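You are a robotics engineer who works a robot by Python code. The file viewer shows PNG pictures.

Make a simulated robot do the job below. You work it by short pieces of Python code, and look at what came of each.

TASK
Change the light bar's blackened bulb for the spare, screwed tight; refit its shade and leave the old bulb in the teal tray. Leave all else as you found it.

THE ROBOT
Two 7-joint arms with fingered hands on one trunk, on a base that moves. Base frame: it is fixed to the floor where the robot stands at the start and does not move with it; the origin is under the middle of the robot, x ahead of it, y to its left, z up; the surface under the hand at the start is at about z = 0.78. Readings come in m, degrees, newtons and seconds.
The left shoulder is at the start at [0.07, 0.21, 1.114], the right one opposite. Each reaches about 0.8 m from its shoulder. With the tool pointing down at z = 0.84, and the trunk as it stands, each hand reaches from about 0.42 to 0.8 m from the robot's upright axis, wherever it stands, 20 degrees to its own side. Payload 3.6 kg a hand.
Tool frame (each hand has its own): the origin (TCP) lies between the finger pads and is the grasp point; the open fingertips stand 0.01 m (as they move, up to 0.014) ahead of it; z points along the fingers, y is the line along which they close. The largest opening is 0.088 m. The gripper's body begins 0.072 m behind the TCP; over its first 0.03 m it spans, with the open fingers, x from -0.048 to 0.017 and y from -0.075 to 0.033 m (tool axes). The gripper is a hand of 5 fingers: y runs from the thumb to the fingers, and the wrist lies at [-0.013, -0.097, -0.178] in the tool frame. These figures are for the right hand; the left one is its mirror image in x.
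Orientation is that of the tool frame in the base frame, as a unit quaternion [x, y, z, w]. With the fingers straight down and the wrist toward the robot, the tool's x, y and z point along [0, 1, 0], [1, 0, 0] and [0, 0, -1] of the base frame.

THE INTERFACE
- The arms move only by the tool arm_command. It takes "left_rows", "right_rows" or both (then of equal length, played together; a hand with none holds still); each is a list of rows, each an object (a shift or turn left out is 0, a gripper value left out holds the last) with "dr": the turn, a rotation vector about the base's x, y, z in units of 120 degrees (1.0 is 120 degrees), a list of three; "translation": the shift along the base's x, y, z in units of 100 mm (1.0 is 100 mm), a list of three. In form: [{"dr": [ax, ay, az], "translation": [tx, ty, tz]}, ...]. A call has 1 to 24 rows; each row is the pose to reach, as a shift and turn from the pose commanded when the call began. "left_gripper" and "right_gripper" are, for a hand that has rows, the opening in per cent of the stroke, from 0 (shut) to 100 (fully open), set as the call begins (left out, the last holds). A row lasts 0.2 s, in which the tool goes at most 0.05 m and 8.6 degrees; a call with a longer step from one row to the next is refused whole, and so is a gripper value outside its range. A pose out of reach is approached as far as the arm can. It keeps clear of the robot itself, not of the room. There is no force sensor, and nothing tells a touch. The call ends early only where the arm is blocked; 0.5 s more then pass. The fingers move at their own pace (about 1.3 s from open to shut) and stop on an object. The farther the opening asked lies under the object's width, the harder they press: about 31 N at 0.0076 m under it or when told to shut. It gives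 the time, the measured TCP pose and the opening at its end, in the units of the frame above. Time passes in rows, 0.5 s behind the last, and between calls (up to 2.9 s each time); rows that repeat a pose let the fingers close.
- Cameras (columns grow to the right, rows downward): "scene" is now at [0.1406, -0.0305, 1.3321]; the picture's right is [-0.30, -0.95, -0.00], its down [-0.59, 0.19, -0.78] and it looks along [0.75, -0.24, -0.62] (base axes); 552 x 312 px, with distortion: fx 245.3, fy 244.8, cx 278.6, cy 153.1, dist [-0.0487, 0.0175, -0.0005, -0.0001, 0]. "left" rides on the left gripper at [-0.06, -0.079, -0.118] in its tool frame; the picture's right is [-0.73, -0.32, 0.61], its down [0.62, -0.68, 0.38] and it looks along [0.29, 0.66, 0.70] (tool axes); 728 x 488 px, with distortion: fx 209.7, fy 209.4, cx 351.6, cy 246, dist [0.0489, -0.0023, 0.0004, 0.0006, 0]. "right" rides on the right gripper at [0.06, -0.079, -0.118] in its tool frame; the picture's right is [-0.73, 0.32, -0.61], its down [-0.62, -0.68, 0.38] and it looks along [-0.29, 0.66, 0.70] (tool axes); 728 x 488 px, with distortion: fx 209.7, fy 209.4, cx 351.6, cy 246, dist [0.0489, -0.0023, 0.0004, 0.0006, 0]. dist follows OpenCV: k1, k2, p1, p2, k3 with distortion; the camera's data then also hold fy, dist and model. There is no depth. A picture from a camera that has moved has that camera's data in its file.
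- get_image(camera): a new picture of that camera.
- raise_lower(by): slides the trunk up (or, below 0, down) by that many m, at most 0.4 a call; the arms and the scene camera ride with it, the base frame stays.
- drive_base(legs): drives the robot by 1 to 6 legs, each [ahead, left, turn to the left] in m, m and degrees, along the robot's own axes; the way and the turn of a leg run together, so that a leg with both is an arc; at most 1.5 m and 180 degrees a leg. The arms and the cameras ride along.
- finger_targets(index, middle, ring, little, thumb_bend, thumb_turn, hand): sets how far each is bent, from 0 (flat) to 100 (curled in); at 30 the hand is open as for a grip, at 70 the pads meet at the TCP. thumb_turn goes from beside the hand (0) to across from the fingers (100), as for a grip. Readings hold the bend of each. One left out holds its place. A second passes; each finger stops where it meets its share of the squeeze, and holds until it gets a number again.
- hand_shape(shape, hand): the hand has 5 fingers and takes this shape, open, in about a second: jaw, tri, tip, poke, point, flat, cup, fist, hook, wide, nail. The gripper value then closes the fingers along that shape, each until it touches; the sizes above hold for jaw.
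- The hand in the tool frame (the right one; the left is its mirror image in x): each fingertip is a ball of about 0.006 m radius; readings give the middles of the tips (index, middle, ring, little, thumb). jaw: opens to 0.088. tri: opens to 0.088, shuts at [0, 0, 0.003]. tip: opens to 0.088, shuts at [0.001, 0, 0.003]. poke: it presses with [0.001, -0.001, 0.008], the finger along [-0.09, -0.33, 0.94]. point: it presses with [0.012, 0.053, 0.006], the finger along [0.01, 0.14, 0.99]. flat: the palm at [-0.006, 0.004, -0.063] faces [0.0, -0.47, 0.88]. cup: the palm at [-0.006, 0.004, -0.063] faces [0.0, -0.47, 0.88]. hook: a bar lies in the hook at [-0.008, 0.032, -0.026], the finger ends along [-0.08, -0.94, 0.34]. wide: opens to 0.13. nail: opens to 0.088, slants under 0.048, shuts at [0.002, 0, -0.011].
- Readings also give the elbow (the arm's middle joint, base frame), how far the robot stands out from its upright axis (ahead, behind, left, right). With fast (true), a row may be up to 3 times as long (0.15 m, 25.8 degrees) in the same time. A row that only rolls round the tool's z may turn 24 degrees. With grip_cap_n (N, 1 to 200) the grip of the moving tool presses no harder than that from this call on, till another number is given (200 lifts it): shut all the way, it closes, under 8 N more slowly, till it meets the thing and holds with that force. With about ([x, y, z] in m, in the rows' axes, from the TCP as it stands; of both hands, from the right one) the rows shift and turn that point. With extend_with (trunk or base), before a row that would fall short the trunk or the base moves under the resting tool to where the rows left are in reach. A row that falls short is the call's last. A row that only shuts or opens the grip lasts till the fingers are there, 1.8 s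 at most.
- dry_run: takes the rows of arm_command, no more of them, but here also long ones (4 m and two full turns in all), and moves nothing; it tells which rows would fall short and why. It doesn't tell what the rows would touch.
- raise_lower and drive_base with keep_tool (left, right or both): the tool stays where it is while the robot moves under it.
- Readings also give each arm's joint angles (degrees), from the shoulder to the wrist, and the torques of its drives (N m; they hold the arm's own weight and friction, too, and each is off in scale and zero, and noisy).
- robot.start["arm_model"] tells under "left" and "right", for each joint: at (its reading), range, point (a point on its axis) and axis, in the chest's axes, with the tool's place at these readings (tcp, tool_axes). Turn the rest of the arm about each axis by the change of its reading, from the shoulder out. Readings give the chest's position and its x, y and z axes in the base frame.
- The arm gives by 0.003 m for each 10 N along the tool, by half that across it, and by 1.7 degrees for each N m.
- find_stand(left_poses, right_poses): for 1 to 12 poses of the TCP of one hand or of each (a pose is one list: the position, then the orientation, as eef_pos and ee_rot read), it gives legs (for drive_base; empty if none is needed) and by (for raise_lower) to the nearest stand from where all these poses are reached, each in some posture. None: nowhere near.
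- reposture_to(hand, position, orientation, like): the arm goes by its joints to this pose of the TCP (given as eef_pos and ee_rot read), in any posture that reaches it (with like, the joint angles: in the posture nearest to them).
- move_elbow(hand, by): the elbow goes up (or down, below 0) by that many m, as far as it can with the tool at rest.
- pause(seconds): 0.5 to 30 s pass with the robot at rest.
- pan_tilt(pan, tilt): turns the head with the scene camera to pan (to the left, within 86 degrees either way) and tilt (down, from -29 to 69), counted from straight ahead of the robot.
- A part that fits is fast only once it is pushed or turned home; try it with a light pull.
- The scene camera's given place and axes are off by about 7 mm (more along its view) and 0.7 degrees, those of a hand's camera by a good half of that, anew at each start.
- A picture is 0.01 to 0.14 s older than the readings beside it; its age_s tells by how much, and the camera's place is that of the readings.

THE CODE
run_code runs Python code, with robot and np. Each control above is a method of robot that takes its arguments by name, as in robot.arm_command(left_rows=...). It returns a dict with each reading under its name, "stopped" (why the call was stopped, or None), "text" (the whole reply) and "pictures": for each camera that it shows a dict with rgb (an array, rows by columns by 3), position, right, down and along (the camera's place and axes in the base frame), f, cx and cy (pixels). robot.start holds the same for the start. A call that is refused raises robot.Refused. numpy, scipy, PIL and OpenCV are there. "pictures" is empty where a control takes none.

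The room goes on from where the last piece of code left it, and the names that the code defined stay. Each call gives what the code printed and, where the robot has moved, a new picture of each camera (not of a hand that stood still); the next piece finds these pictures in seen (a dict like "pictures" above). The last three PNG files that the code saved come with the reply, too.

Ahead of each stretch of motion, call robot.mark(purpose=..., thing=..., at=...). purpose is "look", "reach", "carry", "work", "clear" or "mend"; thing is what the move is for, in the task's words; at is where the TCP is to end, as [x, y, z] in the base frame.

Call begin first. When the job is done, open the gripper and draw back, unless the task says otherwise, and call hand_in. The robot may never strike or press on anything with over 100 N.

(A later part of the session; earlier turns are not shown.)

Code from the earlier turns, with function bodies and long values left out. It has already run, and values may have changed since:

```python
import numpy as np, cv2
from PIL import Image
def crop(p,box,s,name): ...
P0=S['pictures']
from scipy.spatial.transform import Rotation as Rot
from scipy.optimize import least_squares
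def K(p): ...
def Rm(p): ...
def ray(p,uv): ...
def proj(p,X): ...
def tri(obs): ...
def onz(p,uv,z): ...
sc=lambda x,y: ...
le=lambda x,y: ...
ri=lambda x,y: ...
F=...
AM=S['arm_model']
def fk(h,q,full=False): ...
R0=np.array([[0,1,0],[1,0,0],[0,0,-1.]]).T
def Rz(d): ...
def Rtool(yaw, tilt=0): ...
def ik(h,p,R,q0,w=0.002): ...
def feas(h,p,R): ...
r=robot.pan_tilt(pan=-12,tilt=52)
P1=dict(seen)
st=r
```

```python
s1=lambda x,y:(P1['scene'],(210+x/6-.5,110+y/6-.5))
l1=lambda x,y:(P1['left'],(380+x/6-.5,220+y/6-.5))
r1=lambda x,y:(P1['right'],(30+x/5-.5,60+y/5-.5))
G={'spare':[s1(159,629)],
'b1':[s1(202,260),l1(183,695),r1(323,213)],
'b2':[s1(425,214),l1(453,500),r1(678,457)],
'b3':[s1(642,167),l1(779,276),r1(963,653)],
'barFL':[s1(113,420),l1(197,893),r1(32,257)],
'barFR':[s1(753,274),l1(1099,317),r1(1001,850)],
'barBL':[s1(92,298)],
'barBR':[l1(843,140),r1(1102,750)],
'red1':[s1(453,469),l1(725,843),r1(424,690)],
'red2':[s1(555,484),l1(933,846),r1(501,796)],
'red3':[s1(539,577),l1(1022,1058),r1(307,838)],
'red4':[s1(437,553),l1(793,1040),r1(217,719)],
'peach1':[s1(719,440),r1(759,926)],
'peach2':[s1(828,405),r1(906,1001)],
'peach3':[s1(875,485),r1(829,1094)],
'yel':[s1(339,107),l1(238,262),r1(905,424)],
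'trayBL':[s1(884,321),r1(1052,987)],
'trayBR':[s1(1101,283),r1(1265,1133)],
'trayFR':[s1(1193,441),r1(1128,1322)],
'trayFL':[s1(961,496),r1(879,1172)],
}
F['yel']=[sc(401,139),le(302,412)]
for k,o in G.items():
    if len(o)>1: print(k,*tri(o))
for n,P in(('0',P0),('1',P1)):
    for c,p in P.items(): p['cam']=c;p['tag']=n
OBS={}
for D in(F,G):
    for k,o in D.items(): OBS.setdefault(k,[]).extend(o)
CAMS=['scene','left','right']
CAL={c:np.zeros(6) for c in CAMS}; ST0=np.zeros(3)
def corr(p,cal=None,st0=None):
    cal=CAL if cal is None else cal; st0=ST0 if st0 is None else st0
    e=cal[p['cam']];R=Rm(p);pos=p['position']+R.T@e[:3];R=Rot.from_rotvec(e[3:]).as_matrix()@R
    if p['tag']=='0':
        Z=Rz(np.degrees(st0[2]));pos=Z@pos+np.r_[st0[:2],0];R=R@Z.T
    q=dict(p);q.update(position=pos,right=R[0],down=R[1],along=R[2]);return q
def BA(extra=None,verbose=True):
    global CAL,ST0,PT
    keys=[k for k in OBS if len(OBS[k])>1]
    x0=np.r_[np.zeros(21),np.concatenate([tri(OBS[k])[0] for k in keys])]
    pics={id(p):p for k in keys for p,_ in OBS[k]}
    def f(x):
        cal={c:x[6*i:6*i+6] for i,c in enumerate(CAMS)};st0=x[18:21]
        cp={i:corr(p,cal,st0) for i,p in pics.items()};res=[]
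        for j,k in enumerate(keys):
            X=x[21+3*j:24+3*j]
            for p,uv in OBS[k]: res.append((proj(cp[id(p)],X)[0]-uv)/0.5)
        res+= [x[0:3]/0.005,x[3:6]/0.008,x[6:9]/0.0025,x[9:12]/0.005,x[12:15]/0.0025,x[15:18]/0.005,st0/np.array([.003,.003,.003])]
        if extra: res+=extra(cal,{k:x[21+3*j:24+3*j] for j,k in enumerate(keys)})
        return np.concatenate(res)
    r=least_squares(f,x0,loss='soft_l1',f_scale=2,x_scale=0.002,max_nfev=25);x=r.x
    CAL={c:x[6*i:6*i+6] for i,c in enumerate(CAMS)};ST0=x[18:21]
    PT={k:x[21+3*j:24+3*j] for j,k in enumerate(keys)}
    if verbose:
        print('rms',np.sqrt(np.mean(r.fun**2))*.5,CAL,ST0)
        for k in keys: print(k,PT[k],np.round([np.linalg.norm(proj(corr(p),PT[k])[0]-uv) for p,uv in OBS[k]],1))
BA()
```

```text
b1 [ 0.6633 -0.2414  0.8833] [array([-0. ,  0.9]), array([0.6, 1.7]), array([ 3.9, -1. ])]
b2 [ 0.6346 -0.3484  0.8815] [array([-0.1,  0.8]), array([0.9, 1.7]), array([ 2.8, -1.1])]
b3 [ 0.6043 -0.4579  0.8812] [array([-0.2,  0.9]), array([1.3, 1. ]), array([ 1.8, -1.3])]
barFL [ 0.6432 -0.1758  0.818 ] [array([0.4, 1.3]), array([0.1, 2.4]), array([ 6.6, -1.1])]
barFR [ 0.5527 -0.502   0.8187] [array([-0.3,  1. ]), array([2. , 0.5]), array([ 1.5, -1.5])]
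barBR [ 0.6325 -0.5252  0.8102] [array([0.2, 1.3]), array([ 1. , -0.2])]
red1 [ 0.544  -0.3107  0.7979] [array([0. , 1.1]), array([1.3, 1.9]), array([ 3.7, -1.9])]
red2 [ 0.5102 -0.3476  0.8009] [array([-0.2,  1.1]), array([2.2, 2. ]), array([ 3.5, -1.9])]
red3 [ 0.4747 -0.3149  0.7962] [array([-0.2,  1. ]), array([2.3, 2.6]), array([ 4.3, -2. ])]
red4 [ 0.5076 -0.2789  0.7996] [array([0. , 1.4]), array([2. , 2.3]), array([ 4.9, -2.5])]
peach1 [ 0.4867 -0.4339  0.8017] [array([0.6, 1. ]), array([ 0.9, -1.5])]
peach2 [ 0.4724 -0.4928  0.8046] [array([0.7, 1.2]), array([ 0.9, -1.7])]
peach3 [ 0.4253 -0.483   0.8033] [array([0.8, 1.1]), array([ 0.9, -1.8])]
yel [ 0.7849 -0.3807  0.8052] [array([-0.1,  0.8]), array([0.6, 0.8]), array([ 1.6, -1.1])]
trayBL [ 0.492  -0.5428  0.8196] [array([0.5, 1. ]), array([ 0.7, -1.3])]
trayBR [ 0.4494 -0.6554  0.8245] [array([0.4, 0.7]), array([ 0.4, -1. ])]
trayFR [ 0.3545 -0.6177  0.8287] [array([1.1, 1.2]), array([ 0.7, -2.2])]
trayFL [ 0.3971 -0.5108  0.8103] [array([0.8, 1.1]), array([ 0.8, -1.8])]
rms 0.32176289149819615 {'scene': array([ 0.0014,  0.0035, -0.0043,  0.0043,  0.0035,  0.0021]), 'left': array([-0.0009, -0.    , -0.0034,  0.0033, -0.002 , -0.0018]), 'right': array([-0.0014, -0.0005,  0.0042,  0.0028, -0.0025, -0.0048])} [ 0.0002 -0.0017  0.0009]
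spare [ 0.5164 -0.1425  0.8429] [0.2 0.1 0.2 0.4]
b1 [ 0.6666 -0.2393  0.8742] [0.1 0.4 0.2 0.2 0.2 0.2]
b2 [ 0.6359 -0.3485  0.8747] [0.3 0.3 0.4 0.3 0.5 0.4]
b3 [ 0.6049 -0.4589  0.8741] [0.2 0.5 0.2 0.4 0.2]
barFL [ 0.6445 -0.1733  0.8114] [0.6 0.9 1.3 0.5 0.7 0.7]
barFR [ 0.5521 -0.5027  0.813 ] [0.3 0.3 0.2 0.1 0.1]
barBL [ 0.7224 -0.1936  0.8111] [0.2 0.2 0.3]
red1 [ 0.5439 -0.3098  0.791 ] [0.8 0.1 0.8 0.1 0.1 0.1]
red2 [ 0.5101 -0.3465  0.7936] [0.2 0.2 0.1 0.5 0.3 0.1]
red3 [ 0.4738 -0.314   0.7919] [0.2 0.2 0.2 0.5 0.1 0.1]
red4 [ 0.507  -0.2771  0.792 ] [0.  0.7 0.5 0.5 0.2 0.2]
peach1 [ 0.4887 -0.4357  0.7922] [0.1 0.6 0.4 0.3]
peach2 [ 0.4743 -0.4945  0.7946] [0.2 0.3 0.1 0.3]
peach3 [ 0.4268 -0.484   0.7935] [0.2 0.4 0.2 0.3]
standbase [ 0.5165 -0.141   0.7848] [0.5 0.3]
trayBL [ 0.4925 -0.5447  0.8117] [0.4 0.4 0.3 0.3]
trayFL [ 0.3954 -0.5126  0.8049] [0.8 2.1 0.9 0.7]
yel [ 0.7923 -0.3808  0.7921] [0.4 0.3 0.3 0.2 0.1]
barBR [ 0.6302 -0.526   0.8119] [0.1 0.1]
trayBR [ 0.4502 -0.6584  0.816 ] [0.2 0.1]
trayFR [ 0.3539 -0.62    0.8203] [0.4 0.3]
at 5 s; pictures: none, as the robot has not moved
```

```python
def circ(c,rad,n=48):
    a=np.linspace(0,2*np.pi,n);return np.c_[c[0]+rad*np.cos(a),c[1]+rad*np.sin(a),np.full(n,c[2])]
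def sph(p,c,rad,n=48):
    v=np.array(c)-p['position'];d=np.linalg.norm(v);v/=d
    e1=np.cross(v,[0.01,0.02,1]);e1/=np.linalg.norm(e1);e2=np.cross(v,e1)
    a=np.linspace(0,2*np.pi,n);k=rad*np.sqrt(1-(rad/d)**2)
    return c-v*rad*rad/d+k*(np.outer(np.cos(a),e1)+np.outer(np.sin(a),e2))
def virt(p,target,fov=0.16,size=700,up=(0,0,1)):
    # virtual pinhole view looking at target, upright
    p=corr(p);v=np.array(target)-p['position'];d=np.linalg.norm(v);v/=d
    rt=np.cross(v,up);rt/=np.linalg.norm(rt);dn=np.cross(v,rt);f=size*d/fov
    q=dict(position=p['position'],right=rt,down=dn,along=v,f=f,fy=f,cx=size/2,cy=size/2,dist=np.zeros(5))
    mx,my=cv2.initUndistortRectifyMap(K(p),np.array(p['dist'],float),Rm(q)@Rm(p).T,K(q),(size,size),cv2.CV_32FC1)
    q['rgb']=cv2.remap(p['rgb'],mx,my,cv2.INTER_CUBIC);q['src']=p;return q
def draw(q,curves,col=(0,255,0)):
    im=q['rgb'].copy()
    for c in curves:
        for u in proj(q,c): cv2.circle(im,(int(round(u[0])),int(round(u[1]))),1,col,-1)
    return im
def save(ims,name): Image.fromarray(np.hstack(ims)).save(name)
B=PT['b2'].copy()
ims=[]
for p in(P0['left'],P1['right'],P1['left']):
    q=virt(p,B,0.16,560);ims.append(draw(q,[sph(q,B,.0225),circ([B[0],B[1],.908],.030),circ([B[0],B[1],.822],.030)]))
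save(ims,'a.png')
CMD={}
def sync(h,r):
    CMD[h]=(np.array(r[h+'_eef_pos'],float),Rot.from_quat(r[h+'_ee_rot']).as_matrix())
for h in('left','right'): sync(h,st)
def torows(h,poses):
    p0,Ra=CMD[h];rows=[];prev=np.zeros(3)
    for p,R in poses:
        rv=Rot.from_matrix(R@Ra.T).as_rotvec();n=np.linalg.norm(rv)
        if n>1e-6:
            alt=rv*(n-2*np.pi)/n
            if np.linalg.norm(alt-prev)<np.linalg.norm(rv-prev): rv=alt
        prev=rv
        rows.append({'dr':(rv/np.radians(120)).tolist(),'translation':((np.array(p)-p0)*10).tolist()})
    return rows
for tilt in(0,12,20):
    poses=[(B+[0,0,.1],Rtool(-60,tilt))]+[(B,Rtool(y,tilt)) for y in range(-80,131,10)]
    d=robot.dry_run(right_rows=torows('right',poses));print(tilt,d['text'][:700])
d=robot.dry_run(left_rows=torows('left',[(B+[0,0,.1],Rtool(-49)),(B+[0,0,.01],Rtool(-49)),(B+[0,0,.13],Rtool(-49))]));print(d['text'][:700])
```

```text
0 right hand would fall short: row 1, 2, 3, 4, 5, 6, 7, 8, 9, 10, 11, 12, 13, 14, 15, 16, 17, 18, 19, 20, 21, 22, 23 (row 1: joint 1, 2 at its end (1 is at the shoulder); short by 0.089 m and 8.0 degrees; no clear posture reaches the last pose from here; it does with the base 0.1 m ahead and 0.0 to the left; it does with the tool turned by [-23.0, -19.0, 0.0] degrees about the base axes; with extend_with the robot looks for a place from which the rows are in reach)
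right fingertips at the last pose, as now bent (base frame): [[0.599, -0.311, 0.874], [0.609, -0.302, 0.873], [0.62, -0.293, 0.876], [0.631, -0.286, 0.892], [0.667, -0.384, 0.875]]
12 right hand would fall short: row 1, 2, 3, 4, 5, 6, 7, 8, 9, 10, 11, 12, 13, 14, 15, 16, 17, 18, 19, 20, 21, 22, 23 (row 1: joint 1, 2 at its end (1 is at the shoulder); short by 0.079 m and 7.0 degrees; another posture of the arm reaches the last pose; with extend_with the robot looks for a place from which the rows are in reach)
right fingertips at the last pose, as now bent (base frame): [[0.6, -0.313, 0.863], [0.611, -0.303, 0.862], [0.621, -0.294, 0.865], [0.63, -0.284, 0.881], [0.666, -0.383, 0.885]]
20 right hand would fall short: row 1, 2, 3, 4, 5, 6, 7, 8, 9, 10, 11, 12, 13, 14, 15, 16, 17, 18, 19, 20, 21, 22, 23 (row 1: joint 1, 2 at its end (1 is at the shoulder); short by 0.078 m and 8.0 degrees; another posture of the arm reaches the last pose; with extend_with the robot looks for a place from which the rows are in reach)
right fingertips at the last pose, as now bent (base frame): [[0.602, -0.314, 0.857], [0.612, -0.305, 0.856], [0.622, -0.295, 0.858], [0.63, -0.284, 0.874], [0.665, -0.382, 0.892]]
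every row is in reach
left fingertips at the last pose, as now bent (base frame): [[0.663, -0.388, 1.003], [0.674, -0.379, 1.002], [0.685, -0.37, 1.005], [0.693, -0.36, 1.021], [0.602, -0.31, 1.004]]
at 5 s; pictures: scene, a.png
```

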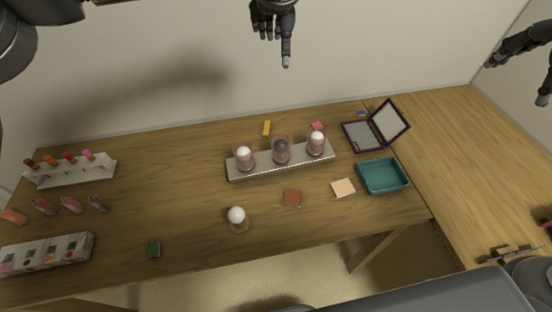

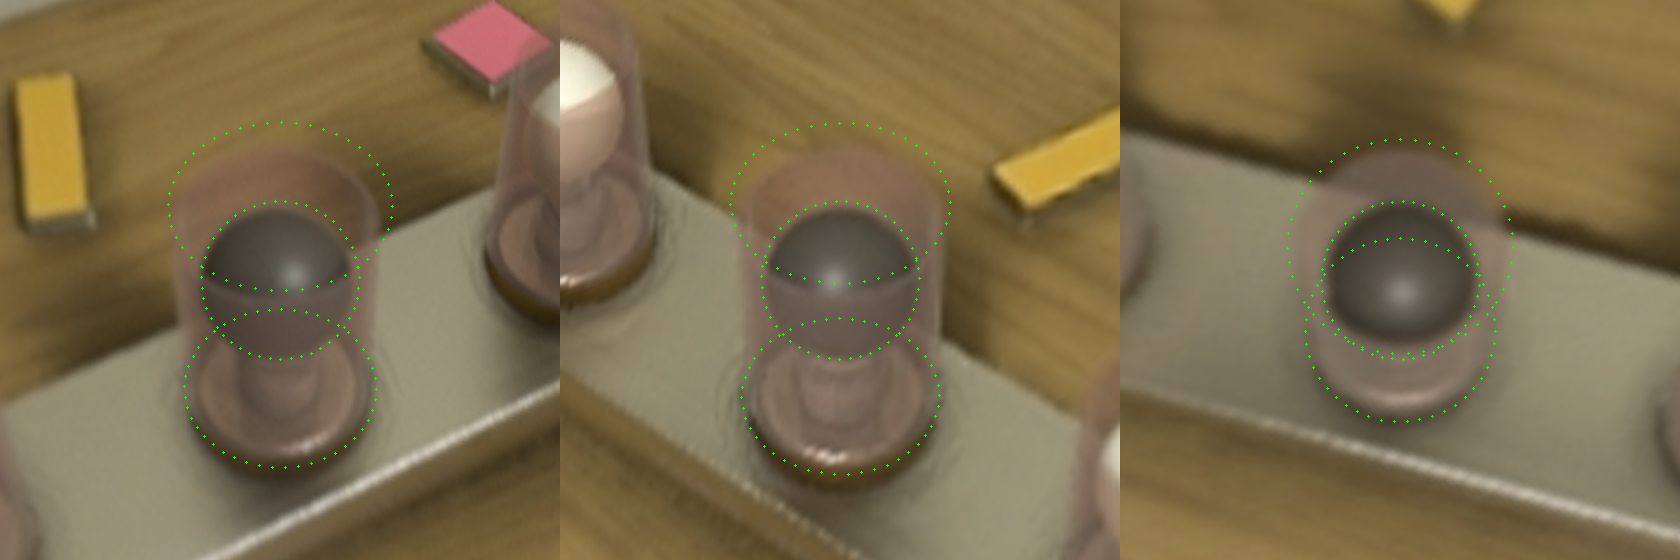

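```python
def tochest(p,R,r=None):
    r=r or st;C=np.array(r['chest axes']).T;u,_,vt=np.linalg.svd(C);C=u@vt
    return C.T@(np.array(p)-r['chest position']),C.T@R
for h in('left','right'):
    a,b=fk(h,st[h+'_joint angles']);c,d=tochest(*CMD[h]);print(a-c)
rng=np.random.default_rng(0)
lo,hi=np.array(AM['right']['range']).T
p,R=tochest(B,Rtool(0,10));sols=[]
for i in range(40):
    q,e=ik('right',p,R,rng.uniform(lo+5,hi-5),w=0.0005)
    if e<0.005:
        el=fk('right',q,True)[2][3];sols.append(np.r_[q,el*100])
for s in sorted(sols,key=lambda s:(s[5]>0,s[-1])): print(np.round(s))
```

```text
[-0.0017  0.001   0.0002]
[-0.0017  0.003   0.0015]
[ 37.  17. -34.  82.  28. -78.  11.  27. -28. -22.]
[ 39.  19. -39.  82.  31. -76.  14.  27. -29. -21.]
[ 41.  22. -44.  82.  34. -74.  17.  28. -30. -20.]
[ 48.  27. -56.  82.  41. -69.  24.  29. -33. -18.]
[ 53.  30. -65.  82.  46. -65.  29.  30. -34. -16.]
[ 65.  32. -84.  82.  54. -57.  37.  32. -35. -11.]
[ 65.  33. -84.  82.  54. -57.  37.  32. -35. -11.]
[ 69.  33. -90.  82.  57. -54.  39.  32. -35. -10.]
[  93.   25. -129.   82.   72.  -33.   53.   36.  -32.   -0.]
[  43.   23.  -47.   82. -144.   73. -161.   28.  -31.  -20.]
[  67.   33.  -88.   82. -124.   55. -142.   32.  -35.  -10.]
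[  77.   32. -103.   82. -118.   48. -136.   33.  -35.   -7.]
[  80.   31. -107.   82. -117.   46. -135.   34.  -34.   -6.]
[  90.   27. -124.   82. -110.   36. -128.   35.  -33.   -2.]
[ 100.   18. -144.   82. -101.   23. -121.   36.  -29.    3.]
at 5 s; pictures: none, as the robot has not moved
```

```python
for tilt in(0,12,20):
    print('tilt',tilt)
    out={}
    for sgn in(1,-1):
        q=np.array([65,32,-84,82,54,-57,37.])
        for y in range(0,sgn*141,sgn*10):
            p,R=tochest(B,Rtool(y,tilt));q,e=ik('right',p,R,q)
            out[y]=(q.copy(),e,fk('right',q,True)[2][3])
    for y in sorted(out):
        if y%20==0: print(y,np.round(out[y][0]),round(out[y][1],3),np.round(out[y][2],2))
```

```text
tilt 0
-140 [  90.   -3. -144.   48.  118.  -78.  162.] 0.187 [ 0.37 -0.17 -0.02]
-120 [  91.   -5. -144.   50.  109.  -78.  150.] 0.084 [ 0.37 -0.17 -0.02]
-100 [  90.   -2. -138.   58.   93.  -78.  141.] 0.0 [ 0.37 -0.18 -0.02]
-80 [  88.    9. -126.   71.   69.  -78.  134.] 0.0 [ 0.37 -0.23 -0.03]
-60 [  81.   19. -112.   81.   48.  -78.  118.] 0.0 [ 0.36 -0.28 -0.06]
-40 [ 60.  28. -83.  88.  27. -78.  87.] 0.0 [ 0.32 -0.33 -0.14]
-20 [ 58.  33. -80.  90.  29. -65.  67.] 0.0 [ 0.3  -0.35 -0.14]
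0 [ 61.  37. -83.  89.  41. -50.  45.] 0.0 [ 0.3  -0.37 -0.12]
20 [ 64.  38. -85.  84.  63. -40.  12.] 0.0 [ 0.3  -0.37 -0.11]
40 [ 62.  36. -80.  75.  87. -44. -28.] 0.0 [ 0.31 -0.36 -0.12]
60 [ 62.  31. -76.  63. 101. -56. -60.] 0.0 [ 0.32 -0.34 -0.12]
80 [ 65.  22. -74.  47. 107. -72. -86.] 0.0 [ 0.34 -0.3  -0.12]
100 [  79.    8. -130.   24.  161.  -78. -119.] 0.017 [ 0.37 -0.23 -0.07]
120 [  83.    6. -138.   29.  161.  -78. -133.] 0.136 [ 0.37 -0.22 -0.06]
140 [  86.    3. -144.   33.  159.  -78. -148.] 0.223 [ 0.37 -0.21 -0.04]
tilt 12
-140 [  90.   -3. -144.   44.  123.  -78.  158.] 0.006 [ 0.37 -0.18 -0.02]
-120 [  89.    4. -131.   54.  101.  -78.  149.] 0.0 [ 0.37 -0.21 -0.02]
-100 [  86.   11. -121.   63.   83.  -78.  138.] 0.0 [ 0.37 -0.24 -0.03]
-80 [  82.   17. -111.   71.   67.  -78.  123.] 0.0 [ 0.36 -0.27 -0.05]
-60 [ 74.  23. -97.  76.  53. -78. 103.] 0.0 [ 0.35 -0.3  -0.08]
-40 [ 64.  27. -81.  80.  43. -76.  79.] 0.0 [ 0.33 -0.32 -0.12]
-20 [ 64.  30. -83.  81.  48. -67.  59.] 0.0 [ 0.32 -0.34 -0.12]
0 [ 66.  31. -84.  80.  56. -58.  35.] 0.0 [ 0.32 -0.34 -0.11]
20 [ 66.  31. -83.  76.  68. -54.   7.] 0.0 [ 0.32 -0.34 -0.11]
40 [ 66.  30. -81.  70.  81. -56. -22.] 0.0 [ 0.33 -0.34 -0.11]
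60 [ 66.  26. -79.  62.  90. -63. -50.] 0.0 [ 0.33 -0.32 -0.11]
80 [ 67.  21. -77.  53.  95. -72. -75.] 0.0 [ 0.34 -0.29 -0.11]
100 [ 71.  16. -86.  42. 104. -78. -98.] 0.0 [ 0.36 -0.26 -0.1 ]
120 [  82.    5. -129.   30.  145.  -78. -127.] 0.0 [ 0.37 -0.21 -0.06]
140 [  86.    1. -144.   32.  154.  -78. -145.] 0.047 [ 0.37 -0.2  -0.05]
tilt 20
-140 [  86.   10. -121.   55.  101.  -78.  165.] 0.0 [ 0.37 -0.24 -0.04]
-120 [  85.   13. -116.   60.   90.  -78.  150.] 0.0 [ 0.37 -0.25 -0.04]
-100 [  82.   17. -110.   65.   79.  -78.  134.] 0.0 [ 0.36 -0.27 -0.05]
-80 [  77.   21. -101.   69.   68.  -78.  116.] 0.0 [ 0.36 -0.29 -0.07]
-60 [ 71.  23. -90.  72.  58. -78.  95.] 0.0 [ 0.34 -0.3  -0.09]
-40 [ 66.  25. -82.  73.  53. -76.  72.] 0.0 [ 0.33 -0.31 -0.11]
-20 [ 67.  26. -83.  73.  57. -70.  51.] 0.0 [ 0.33 -0.32 -0.11]
0 [ 67.  27. -83.  71.  64. -65.  28.] 0.0 [ 0.33 -0.32 -0.11]
20 [ 67.  26. -83.  68.  71. -63.   4.] 0.0 [ 0.34 -0.32 -0.11]
40 [ 67.  25. -82.  64.  78. -64. -21.] 0.0 [ 0.34 -0.31 -0.11]
60 [ 68.  22. -81.  60.  84. -68. -45.] 0.0 [ 0.34 -0.3  -0.11]
80 [ 68.  20. -80.  54.  88. -73. -68.] 0.0 [ 0.35 -0.28 -0.11]
100 [ 69.  17. -82.  50.  91. -78. -89.] 0.0 [ 0.35 -0.27 -0.1 ]
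120 [  76.   14.  -97.   46.  104.  -78. -110.] 0.0 [ 0.36 -0.25 -0.08]
140 [  81.   10. -112.   43.  115.  -78. -131.] 0.0 [ 0.37 -0.24 -0.06]
at 5 s; pictures: none, as the robot has not moved
```

```python
from scipy.interpolate import CubicSpline, PchipInterpolator
PAR={}  # commanded x,y,z,yaw,tilt
for h in('left','right'):
    p,R=CMD[h];PAR[h]=np.r_[p,np.degrees(np.arctan2(R[1,1],R[0,1])),0]
def plan(h,wps,v=0.04,w=8.0,nmin=2,n=None):
    W=np.array([PAR[h]]+[np.array(x,float) for x in wps])
    d=np.maximum(np.maximum(np.linalg.norm(np.diff(W[:,:3],axis=0),axis=1)/v,np.linalg.norm(np.diff(W[:,3:],axis=0),axis=1)/w),1e-3)
    s=np.r_[0,np.cumsum(d)];sp=PchipInterpolator(s,W)
    N=n or max(nmin,int(np.ceil(s[-1])))
    while True:
        t=np.arange(N+1)/N;ramp=min(0.5,1.5/N)
        vel=lambda t:np.clip(np.minimum(t,1-t)/ramp,0,1)
        tt=np.linspace(0,1,400);cum=np.cumsum(vel(tt));cum=(cum-cum[0])/(cum[-1]-cum[0])
        Q=sp(np.interp(t,tt,cum)*s[-1])
        if n or (np.linalg.norm(np.diff(Q[:,:3],axis=0),axis=1).max()<=v*1.05 and np.linalg.norm(np.diff(Q[:,3:],axis=0),axis=1).max()<=w*1.04): return Q[1:]
        N+=1
def poses(Q): return [(q[:3],Rtool(q[3],q[4])) for q in Q]
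LOG=[];NP=[0]
def tagp(r):
    NP[0]+=1
    for c,p in r['pictures'].items(): p['cam']=c;p['tag']=str(NP[0]+1)
def report(r,h):
    p=np.array(r[h+'_eef_pos']);R=Rot.from_quat(r[h+'_ee_rot']).as_matrix()
    print(h,'t',r['clock'],'stop',r['stopped'],'pos',p,'err mm',np.round((p-CMD[h][0])*1e3,1),'rot err',np.round(np.degrees(Rot.from_matrix(R@CMD[h][1].T).as_rotvec()),2),'w',r[h+'_width'])
    print('   q',r[h+'_joint angles'],'tau',r[h+'_joint torques'])
def play(left=None,right=None,quiet=False,**kw):
    global st
    Qs={h:np.array(Q) for h,Q in(('left',left),('right',right)) if Q is not None}
    N=max(len(Q) for Q in Qs.values())
    for h in Qs: Qs[h]=np.vstack([Qs[h]]+[Qs[h][-1:]]*(N-len(Qs[h])))
    for i in range(0,N,24):
        a={h+'_rows':torows(h,poses(Q[i:i+24])) for h,Q in Qs.items()}
        r=robot.arm_command(**a,**kw);st=r;tagp(r);LOG.append(r)
        for h,Q in Qs.items():
            PAR[h]=Q[i:i+24][-1].copy();CMD[h]=poses([PAR[h]])[0]
        if r['stopped']: print('STOPPED',r['text']);break
    if not quiet:
        for h in Qs: report(r,h)
    return r
def pic(c):
    r=robot.get_image(camera=c);tagp(r);return r['pictures'][c]
robot.mark(purpose="reach",thing="shade of the blackened bulb",at=[B[0],B[1],0.885])
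r=robot.hand_shape(shape='tri',hand='left');print(r['left_fingertips'],r['left_bend'])
r=play(left=plan('left',[[B[0],B[1],0.945,-49,0]]))
print(r['pictures'].keys())
L2=pic('left');S2=pic('scene');R2=pic('right')
ims=[]
for p in(L2,R2):
    q=virt(p,B,0.2,700);ims.append(draw(q,[sph(q,B,.0207),circ([B[0],B[1],.902],.0272),circ([B[0],B[1],.820],.029)]))
save(ims,'a.png')
```

```text
[[-0.0063, 0.0488, 0.0021], [0.0069, 0.0503, 0.0031], [0.0214, -0.0066, -0.0438], [0.0308, -0.0071, -0.0462], [-0.0003, -0.05, 0.0005]] [31.0, 30.0, 93.0, 92.0, 30.0, 97.0]
left t 9.3 stop None pos [ 0.635  -0.3487  0.9451] err mm [-0.9 -0.2  0.1] rot err [ 0.25 -0.03 -0.14] w 0.0862
   q [88.7, 0.3, -113.1, 70.2, 62.9, -42.7, 58.9] tau [21.33, 0.58, 4.85, -0.23, -0.26, 0.24, -0.04]
dict_keys([])
at 9 s; pictures: scene, left, a.png
```

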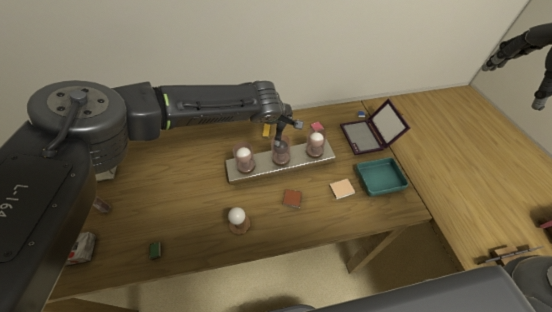

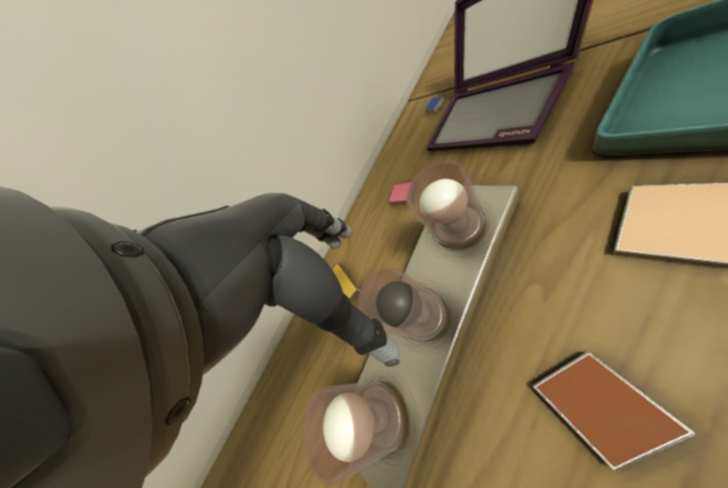

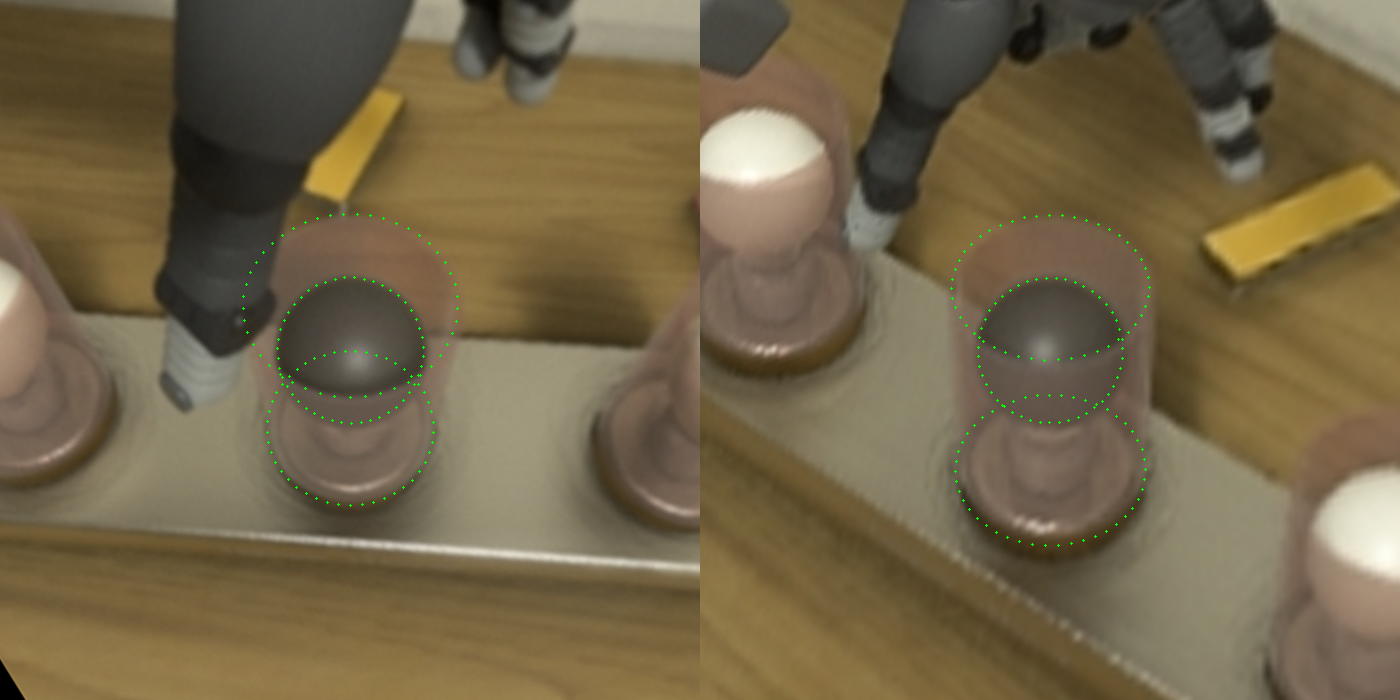

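```python
def tips(r,h):
    R=Rot.from_quat(r[h+'_ee_rot']).as_matrix();return np.array(r[h+'_eef_pos'])+np.array(r[h+'_fingertips'])@R.T
T=tips(st,'left')
ims=[]
for p in(L2,R2,S2):
    q=virt(p,[B[0],B[1],0.945],0.16,560);ims.append(draw(q,[sph(q,T[i],.006,16) for i in(0,1,4)]))
save(ims,'a.png')
ims=[virt(L2,[B[0],B[1],.83],0.1,700)['rgb'],virt(L2,[*PT['b1'][:2],.83],0.1,700)['rgb']];save(ims,'b.png')
```

```text
at 9 s; pictures: a.png, b.png
```

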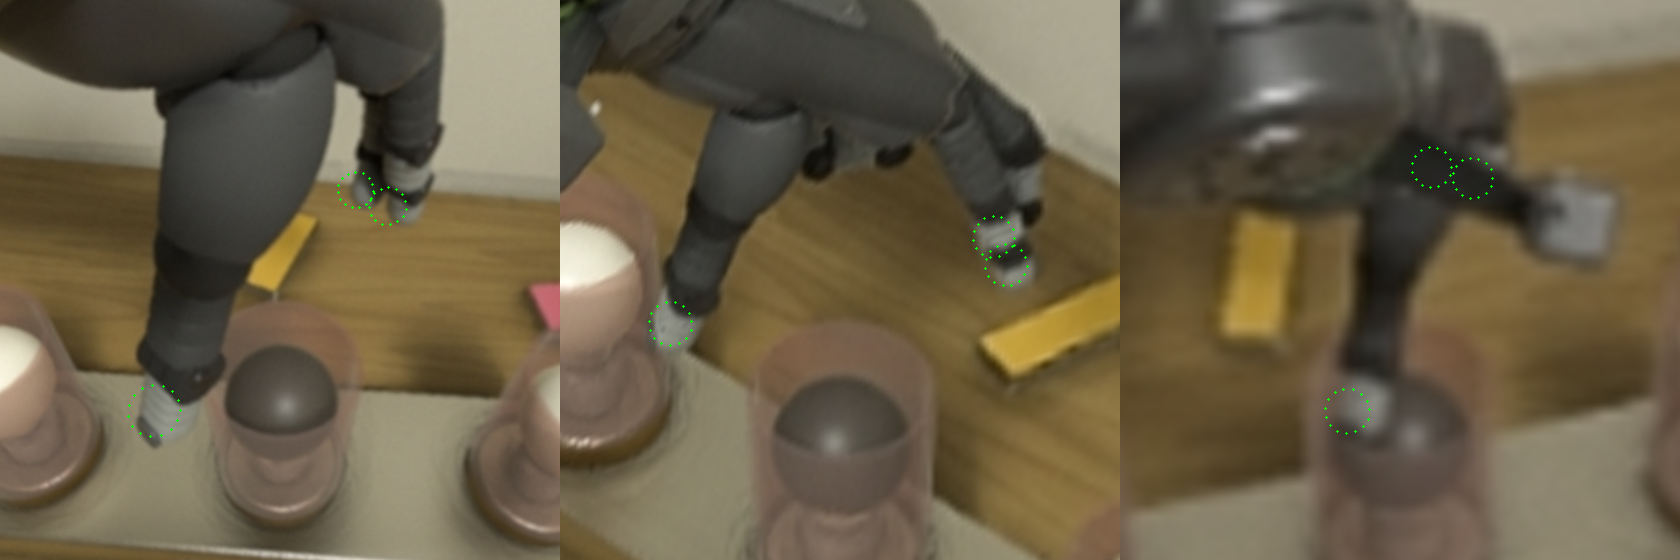

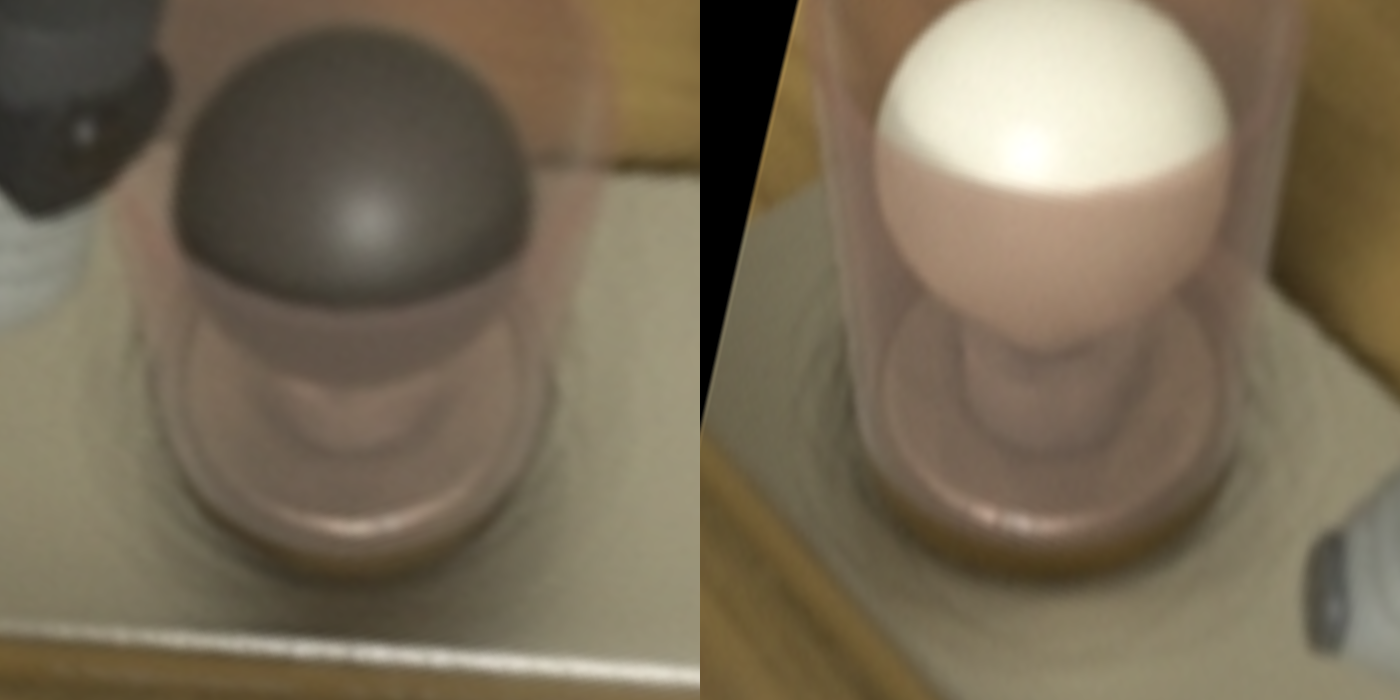

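```python
def unv(q,uv):
    d=ray(q,uv);p=q['src'];return proj(p,p['position']+d*0.3)[0]
vq=[virt(p,[B[0],B[1],0.945],0.16,560) for p in(L2,R2,S2)]
KN=[(L2,unv(vq[0],(166,412)),T[4]),(L2,unv(vq[0],(364,190)),T[1]),(L2,unv(vq[0],(401,202)),T[0]),
    (R2,unv(vq[1],(674-560,325)),T[4]),(R2,unv(vq[1],(1013-560,268)),T[0]),(S2,unv(vq[2],(1362-1120,408)),T[4])]
crop(L2,(380,150,728,488),4,'a.png')
def fitsph(p,c,rad,sign=0,arc=(0,360),span=0.004,show=False):
    # fit outline of a ball in a virtual view; returns pixel of centre, angular radius, debug image
    q=virt(p,c,0.08,400);g=cv2.GaussianBlur(q['rgb'].astype(np.float32),(0,0),2.0);s=400/0.08
    from scipy.ndimage import map_coordinates as mc
    pts=[];rs=np.arange((rad-span)*s,(rad+span)*s,0.5)
    arcs=arc if isinstance(arc,list) else [arc]
    for a in np.radians(np.concatenate([np.arange(a0,a1,4) for a0,a1 in arcs])):
        xs=200+rs*np.cos(a);ys=200-rs*np.sin(a)
        v=np.stack([mc(g[...,k],[ys,xs],order=1) for k in range(3)],1);dv=np.gradient(v,axis=0)
        m=np.linalg.norm(dv,axis=1) if sign==0 else sign*dv.sum(1)
        i=np.argmax(m);pts.append((xs[i],ys[i]))
    pts=np.array(pts)
    r=least_squares(lambda x:np.hypot(*(pts-x[:2]).T)-x[2],[200,200,rad*s],loss='cauchy',f_scale=1.0)
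    im=q['rgb'].copy()
    for u in pts: cv2.circle(im,(int(u[0]),int(u[1])),1,(255,0,0),-1)
    cv2.circle(im,(int(round(r.x[0])),int(round(r.x[1]))),int(round(r.x[2])),(0,255,0),1)
    return unv(q,r.x[:2]),r.x[2]/s,im
ims=[];FB={}
for k in('b1','b2','b3'):
    uv,rad,im=fitsph(L2,PT[k],.0207);print(k,uv,rad);ims.append(im);FB[k]=uv
save(ims,'b.png')
```

```text
b1 [347.9265 423.6897] 0.02212992709845855
b2 [398.066  303.4497] 0.021611063837211758
b3 [442.0525 201.3182] 0.022178662430665887
at 9 s; pictures: a.png, b.png
```

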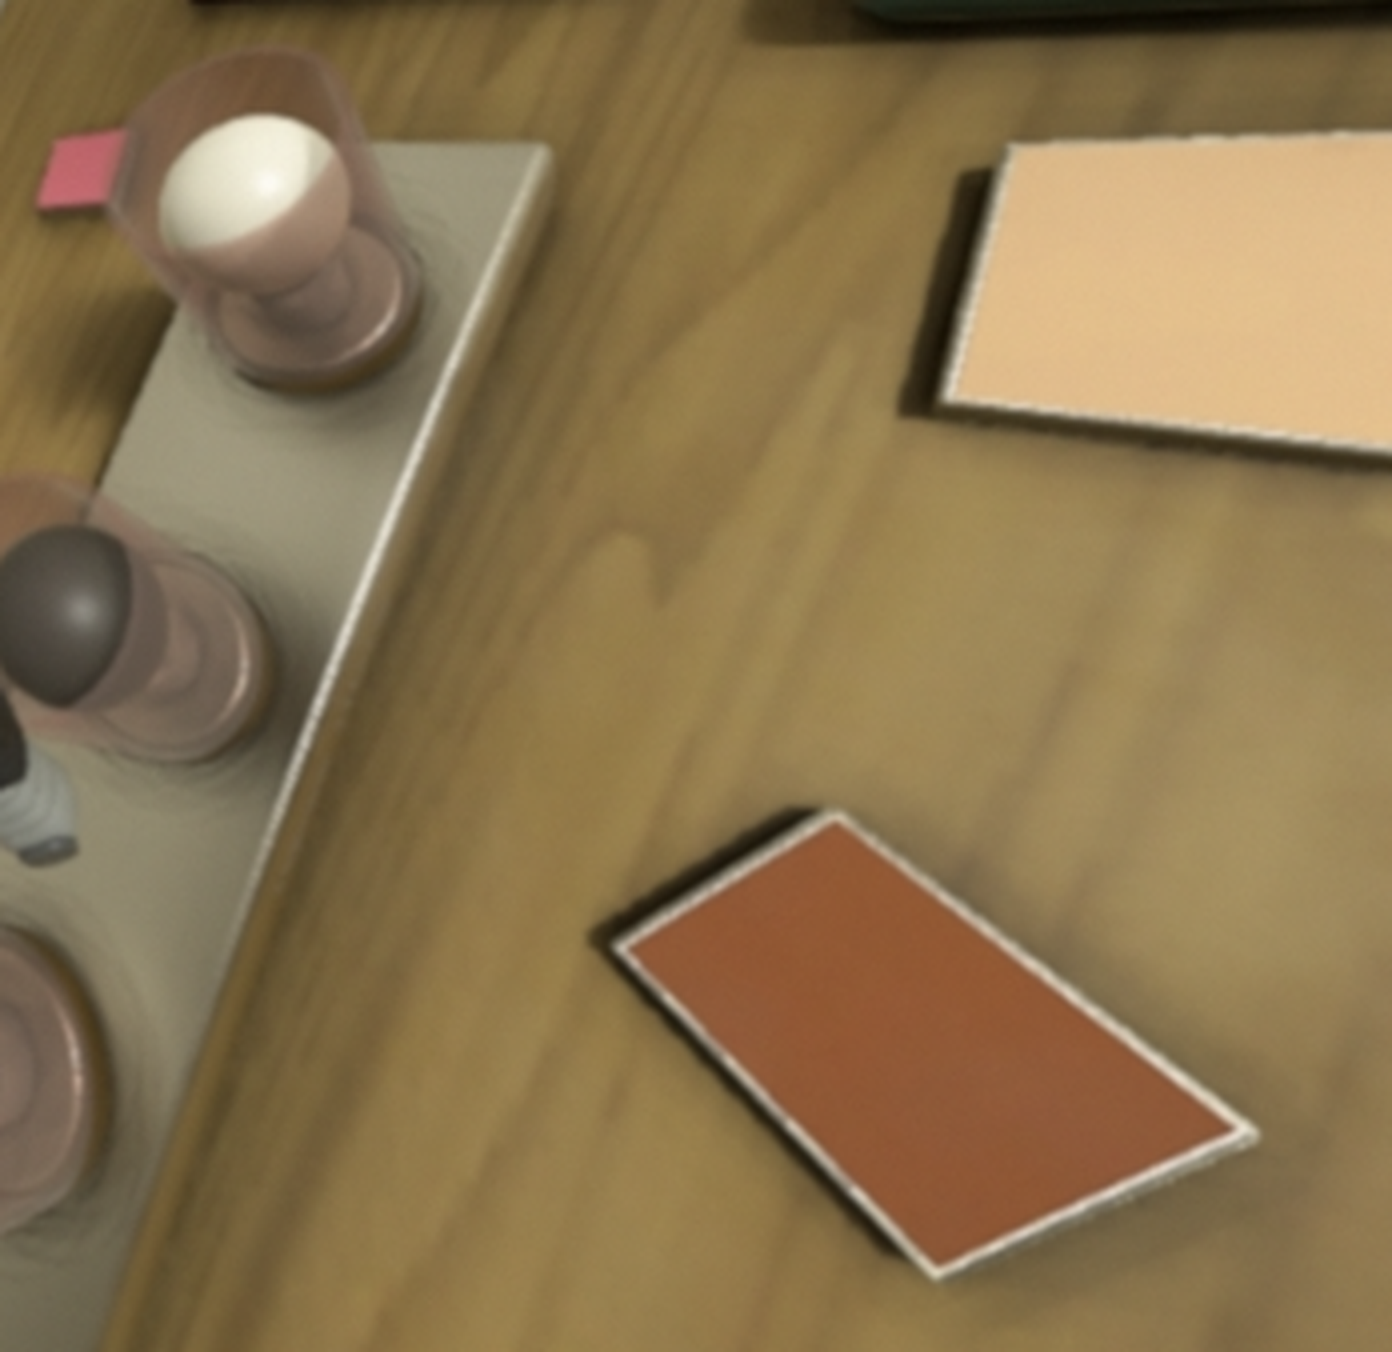

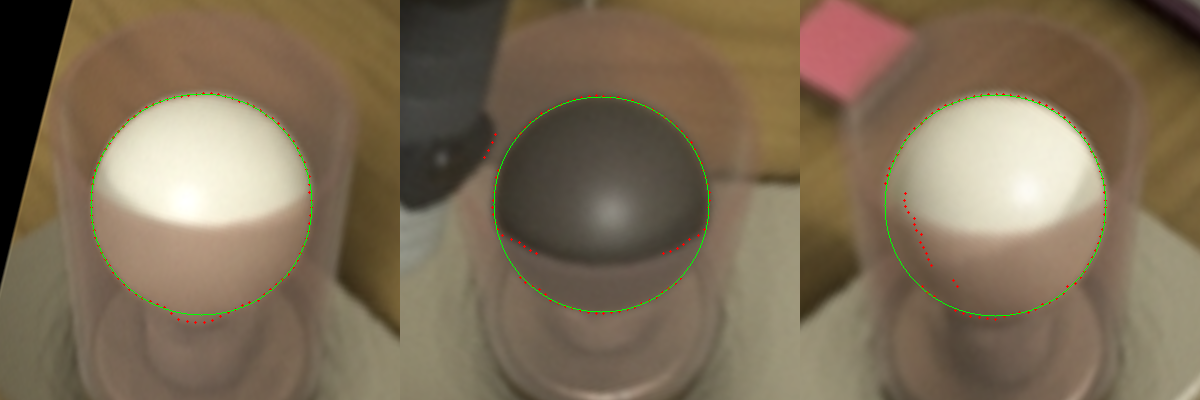

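```python
l2=lambda x,y:(L2,(380+x/4-.5,150+y/4-.5))
for k in FB: OBS[k].append((L2,FB[k]))
for k,xy in {'red1':(615,945),'red2':(836,812),'red3':(1254,1130),'red4':(936,1277),'peach1':(942,403),'peach2':(1009,144),'barFR':(549,145)}.items(): OBS[k].append(l2(*xy))
def extra(cal,pts):
    return [(proj(corr(p,cal),X)[0]-uv)/max(0.5,0.0008*210/np.linalg.norm(X-p['position'])) for p,uv,X in KN]
BA(extra)
for p,uv,X in KN: print(p['cam'],proj(corr(p),X)[0]-uv)
```

```text
rms 0.3512946668228274 {'scene': array([-0.0004,  0.0047, -0.0041,  0.0044,  0.0046,  0.0032]), 'left': array([-0.0017,  0.003 , -0.0028,  0.0025, -0.0001,  0.0007]), 'right': array([-0.003 , -0.0019,  0.0047,  0.0027, -0.0012, -0.0038])} [ 0.0006 -0.0019  0.0013]
spare [ 0.5166 -0.1403  0.8419] [0.3 0.3 0.1 0.4]
b1 [ 0.6676 -0.2369  0.8724] [0.2 0.5 0.4 0.1 0.4 0.3 0.4]
b2 [ 0.6365 -0.3461  0.8736] [0.3 0.4 0.3 0.3 0.5 0.3 0.1]
b3 [ 0.6072 -0.4566  0.8713] [0.5 0.3 0.4 0.8 0.3 0.5]
barFL [ 0.645  -0.1708  0.8101] [0.6 1.  1.3 0.6 0.6 0.6]
barFR [ 0.5525 -0.5002  0.813 ] [0.3 0.3 0.  0.4 0.2 0.3]
barBL [ 0.7228 -0.1908  0.8103] [0.2 0.2 0.3]
red1 [ 0.5445 -0.3076  0.7898] [0.8 0.2 0.8 0.2 0.1 0.1 0.1]
red2 [ 0.511  -0.3444  0.7922] [0.2 0.2 0.2 0.5 0.4 0.2 0.3]
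red3 [ 0.4741 -0.3117  0.7915] [0.3 0.3 0.1 0.6 0.3 0.4 0.3]
red4 [ 0.5074 -0.2746  0.7914] [0.  0.9 0.6 0.5 0.2 0.5 0.3]
peach1 [ 0.4899 -0.4331  0.7901] [0.3 0.9 0.3 0.2 0.3]
peach2 [ 0.4766 -0.4937  0.7918] [0.2 0.3 0.2 1.1 0.5]
peach3 [ 0.4278 -0.4819  0.7924] [0.2 0.4 0.2 0.4]
standbase [ 0.517  -0.1387  0.7837] [0.5 0.3]
trayBL [ 0.4936 -0.5425  0.8106] [0.4 0.3 0.3 0.2]
trayFL [ 0.3965 -0.5105  0.8038] [0.9 2.1 0.9 0.6]
yel [ 0.7935 -0.3782  0.7908] [0.4 0.3 0.2 0.1 0.2]
barBR [ 0.6314 -0.5237  0.8105] [0.2 0.2]
trayBR [ 0.4514 -0.6564  0.8145] [0.2 0.1]
trayFR [ 0.355  -0.6181  0.8188] [0.4 0.3]
left [-0.6185  0.3183]
left [-0.0838 -0.2748]
left [0.7269 1.881 ]
right [0.48   0.1093]
right [-0.0472 -0.3629]
scene [-0.5739 -0.1943]
at 9 s; pictures: none, as the robot has not moved
```

```python
B=PT['b2'].copy()
SH=np.array([B[0]+0.0005,B[1],0.887,-49,0])
r=play(left=plan('left',[SH],v=0.02),left_gripper=85)
r=play(left=[SH]*4,left_gripper=0,grip_cap_n=10)
print(r['left_fingertips'],r['left_bend'])
L3=pic('left');R3=pic('right')
ims=[]
for p in(L3,R3):
    q=virt(p,B,0.18,700);ims.append(draw(q,[circ([B[0],B[1],.901],.0275),circ([B[0],B[1],.819],.029)]))
save(ims,'a.png')
```

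```text
left t 10.8 stop None pos [ 0.637  -0.3463  0.8877] err mm [-0.  -0.2  0.7] rot err [ 0.25 -0.03 -0.14] w 0.0761
   q [80.4, -1.2, -112.7, 63.6, 56.9, -39.7, 58.1] tau [19.93, -0.85, 4.47, -0.01, -0.23, 0.32, 0.0]
left t 12.9 stop None pos [ 0.6371 -0.3465  0.8878] err mm [ 0.1 -0.4  0.8] rot err [ 0.19 -0.17 -0.14] w 0.0518
   q [80.4, -1.2, -112.7, 63.6, 56.8, -39.7, 58.2] tau [20.69, -0.37, 4.33, 0.2, -0.23, 0.23, -0.07]
[[-0.0071, 0.0283, 0.0037], [0.0073, 0.0309, 0.0035], [0.0208, -0.0058, -0.0516], [0.0298, -0.0056, -0.057], [0.0001, -0.0333, 0.0037]] [49.0, 47.0, 99.0, 100.0, 45.0, 100.0]
at 13 s; pictures: scene, left, a.png
```

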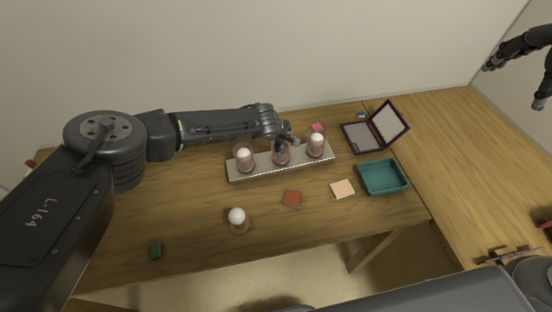

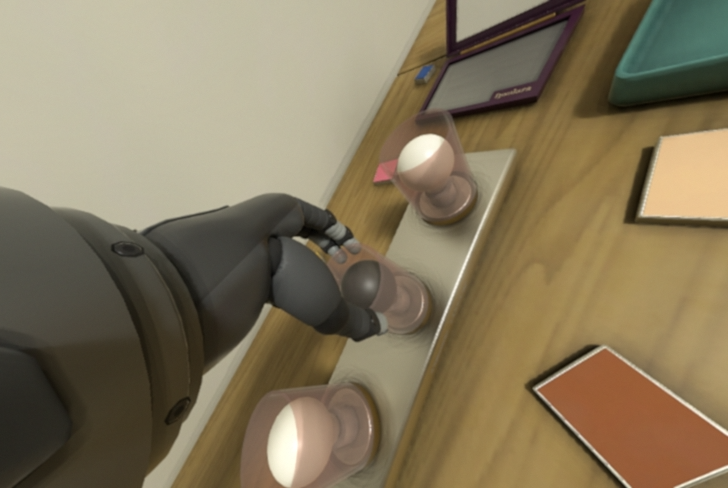

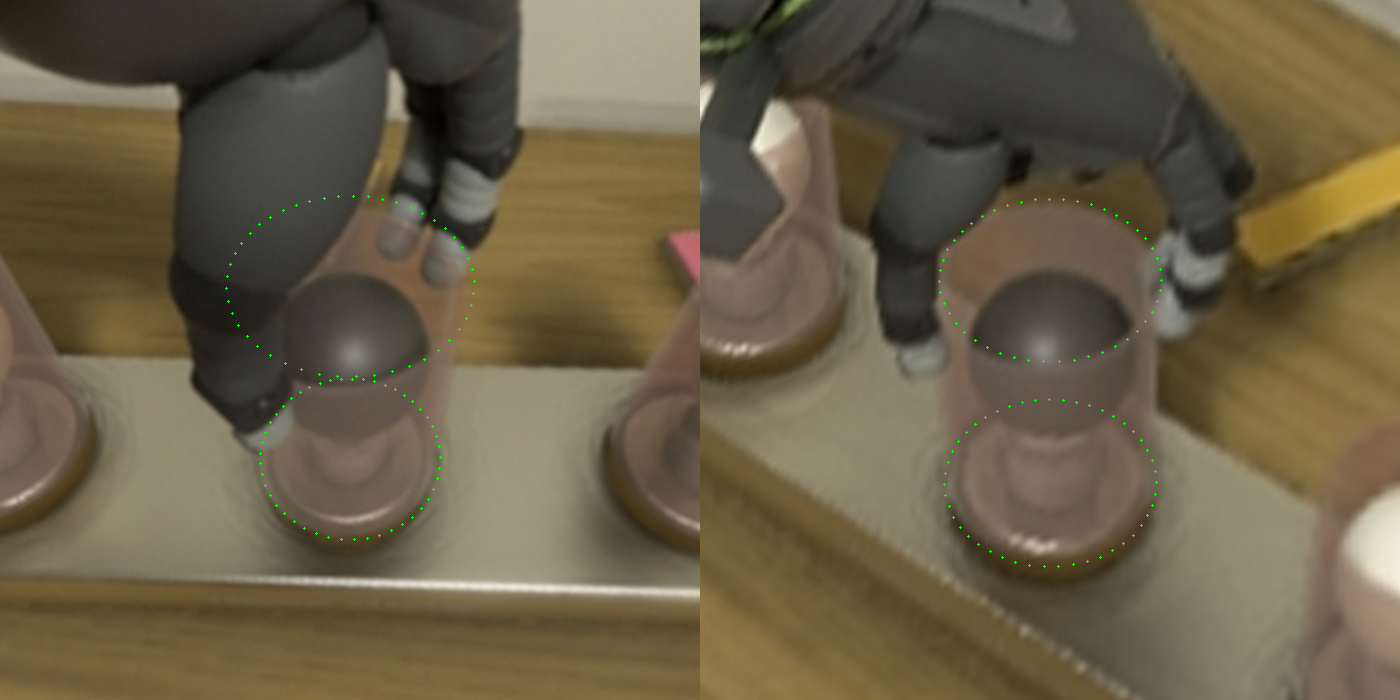

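```python
robot.mark(purpose="carry",thing="shade",at=[0.66,-0.08,0.99])
r=play(left=plan('left',[SH+[0,0,.012,0,0]],n=3))
print(r['left_fingertips'],r['left_bend'])
L4=pic('left');R4=pic('right')
ims=[]
for p in(L4,R4):
    q=virt(p,B,0.18,700);ims.append(draw(q,[circ([B[0],B[1],.913],.0275),circ([B[0],B[1],.819],.029),sph(q,PT['b1'],.0215),sph(q,B,.0215)]))
save(ims,'a.png')
```

```text
left t 13.9 stop None pos [ 0.6373 -0.3475  0.8995] err mm [ 0.3 -1.4  0.5] rot err [ 0.15 -0.07 -0.14] w 0.0518
   q [81.5, -0.6, -111.9, 65.2, 57.3, -40.9, 58.2] tau [21.52, -0.77, 4.57, -0.23, -0.17, 0.3, -0.06]
[[-0.0071, 0.0283, 0.0037], [0.0073, 0.0309, 0.0035], [0.0212, -0.0039, -0.0553], [0.031, -0.0037, -0.059], [-0.0011, -0.0332, 0.003]] [49.0, 47.0, 100.0, 100.0, 45.0, 99.0]
at 14 s; pictures: scene, left, a.png
```

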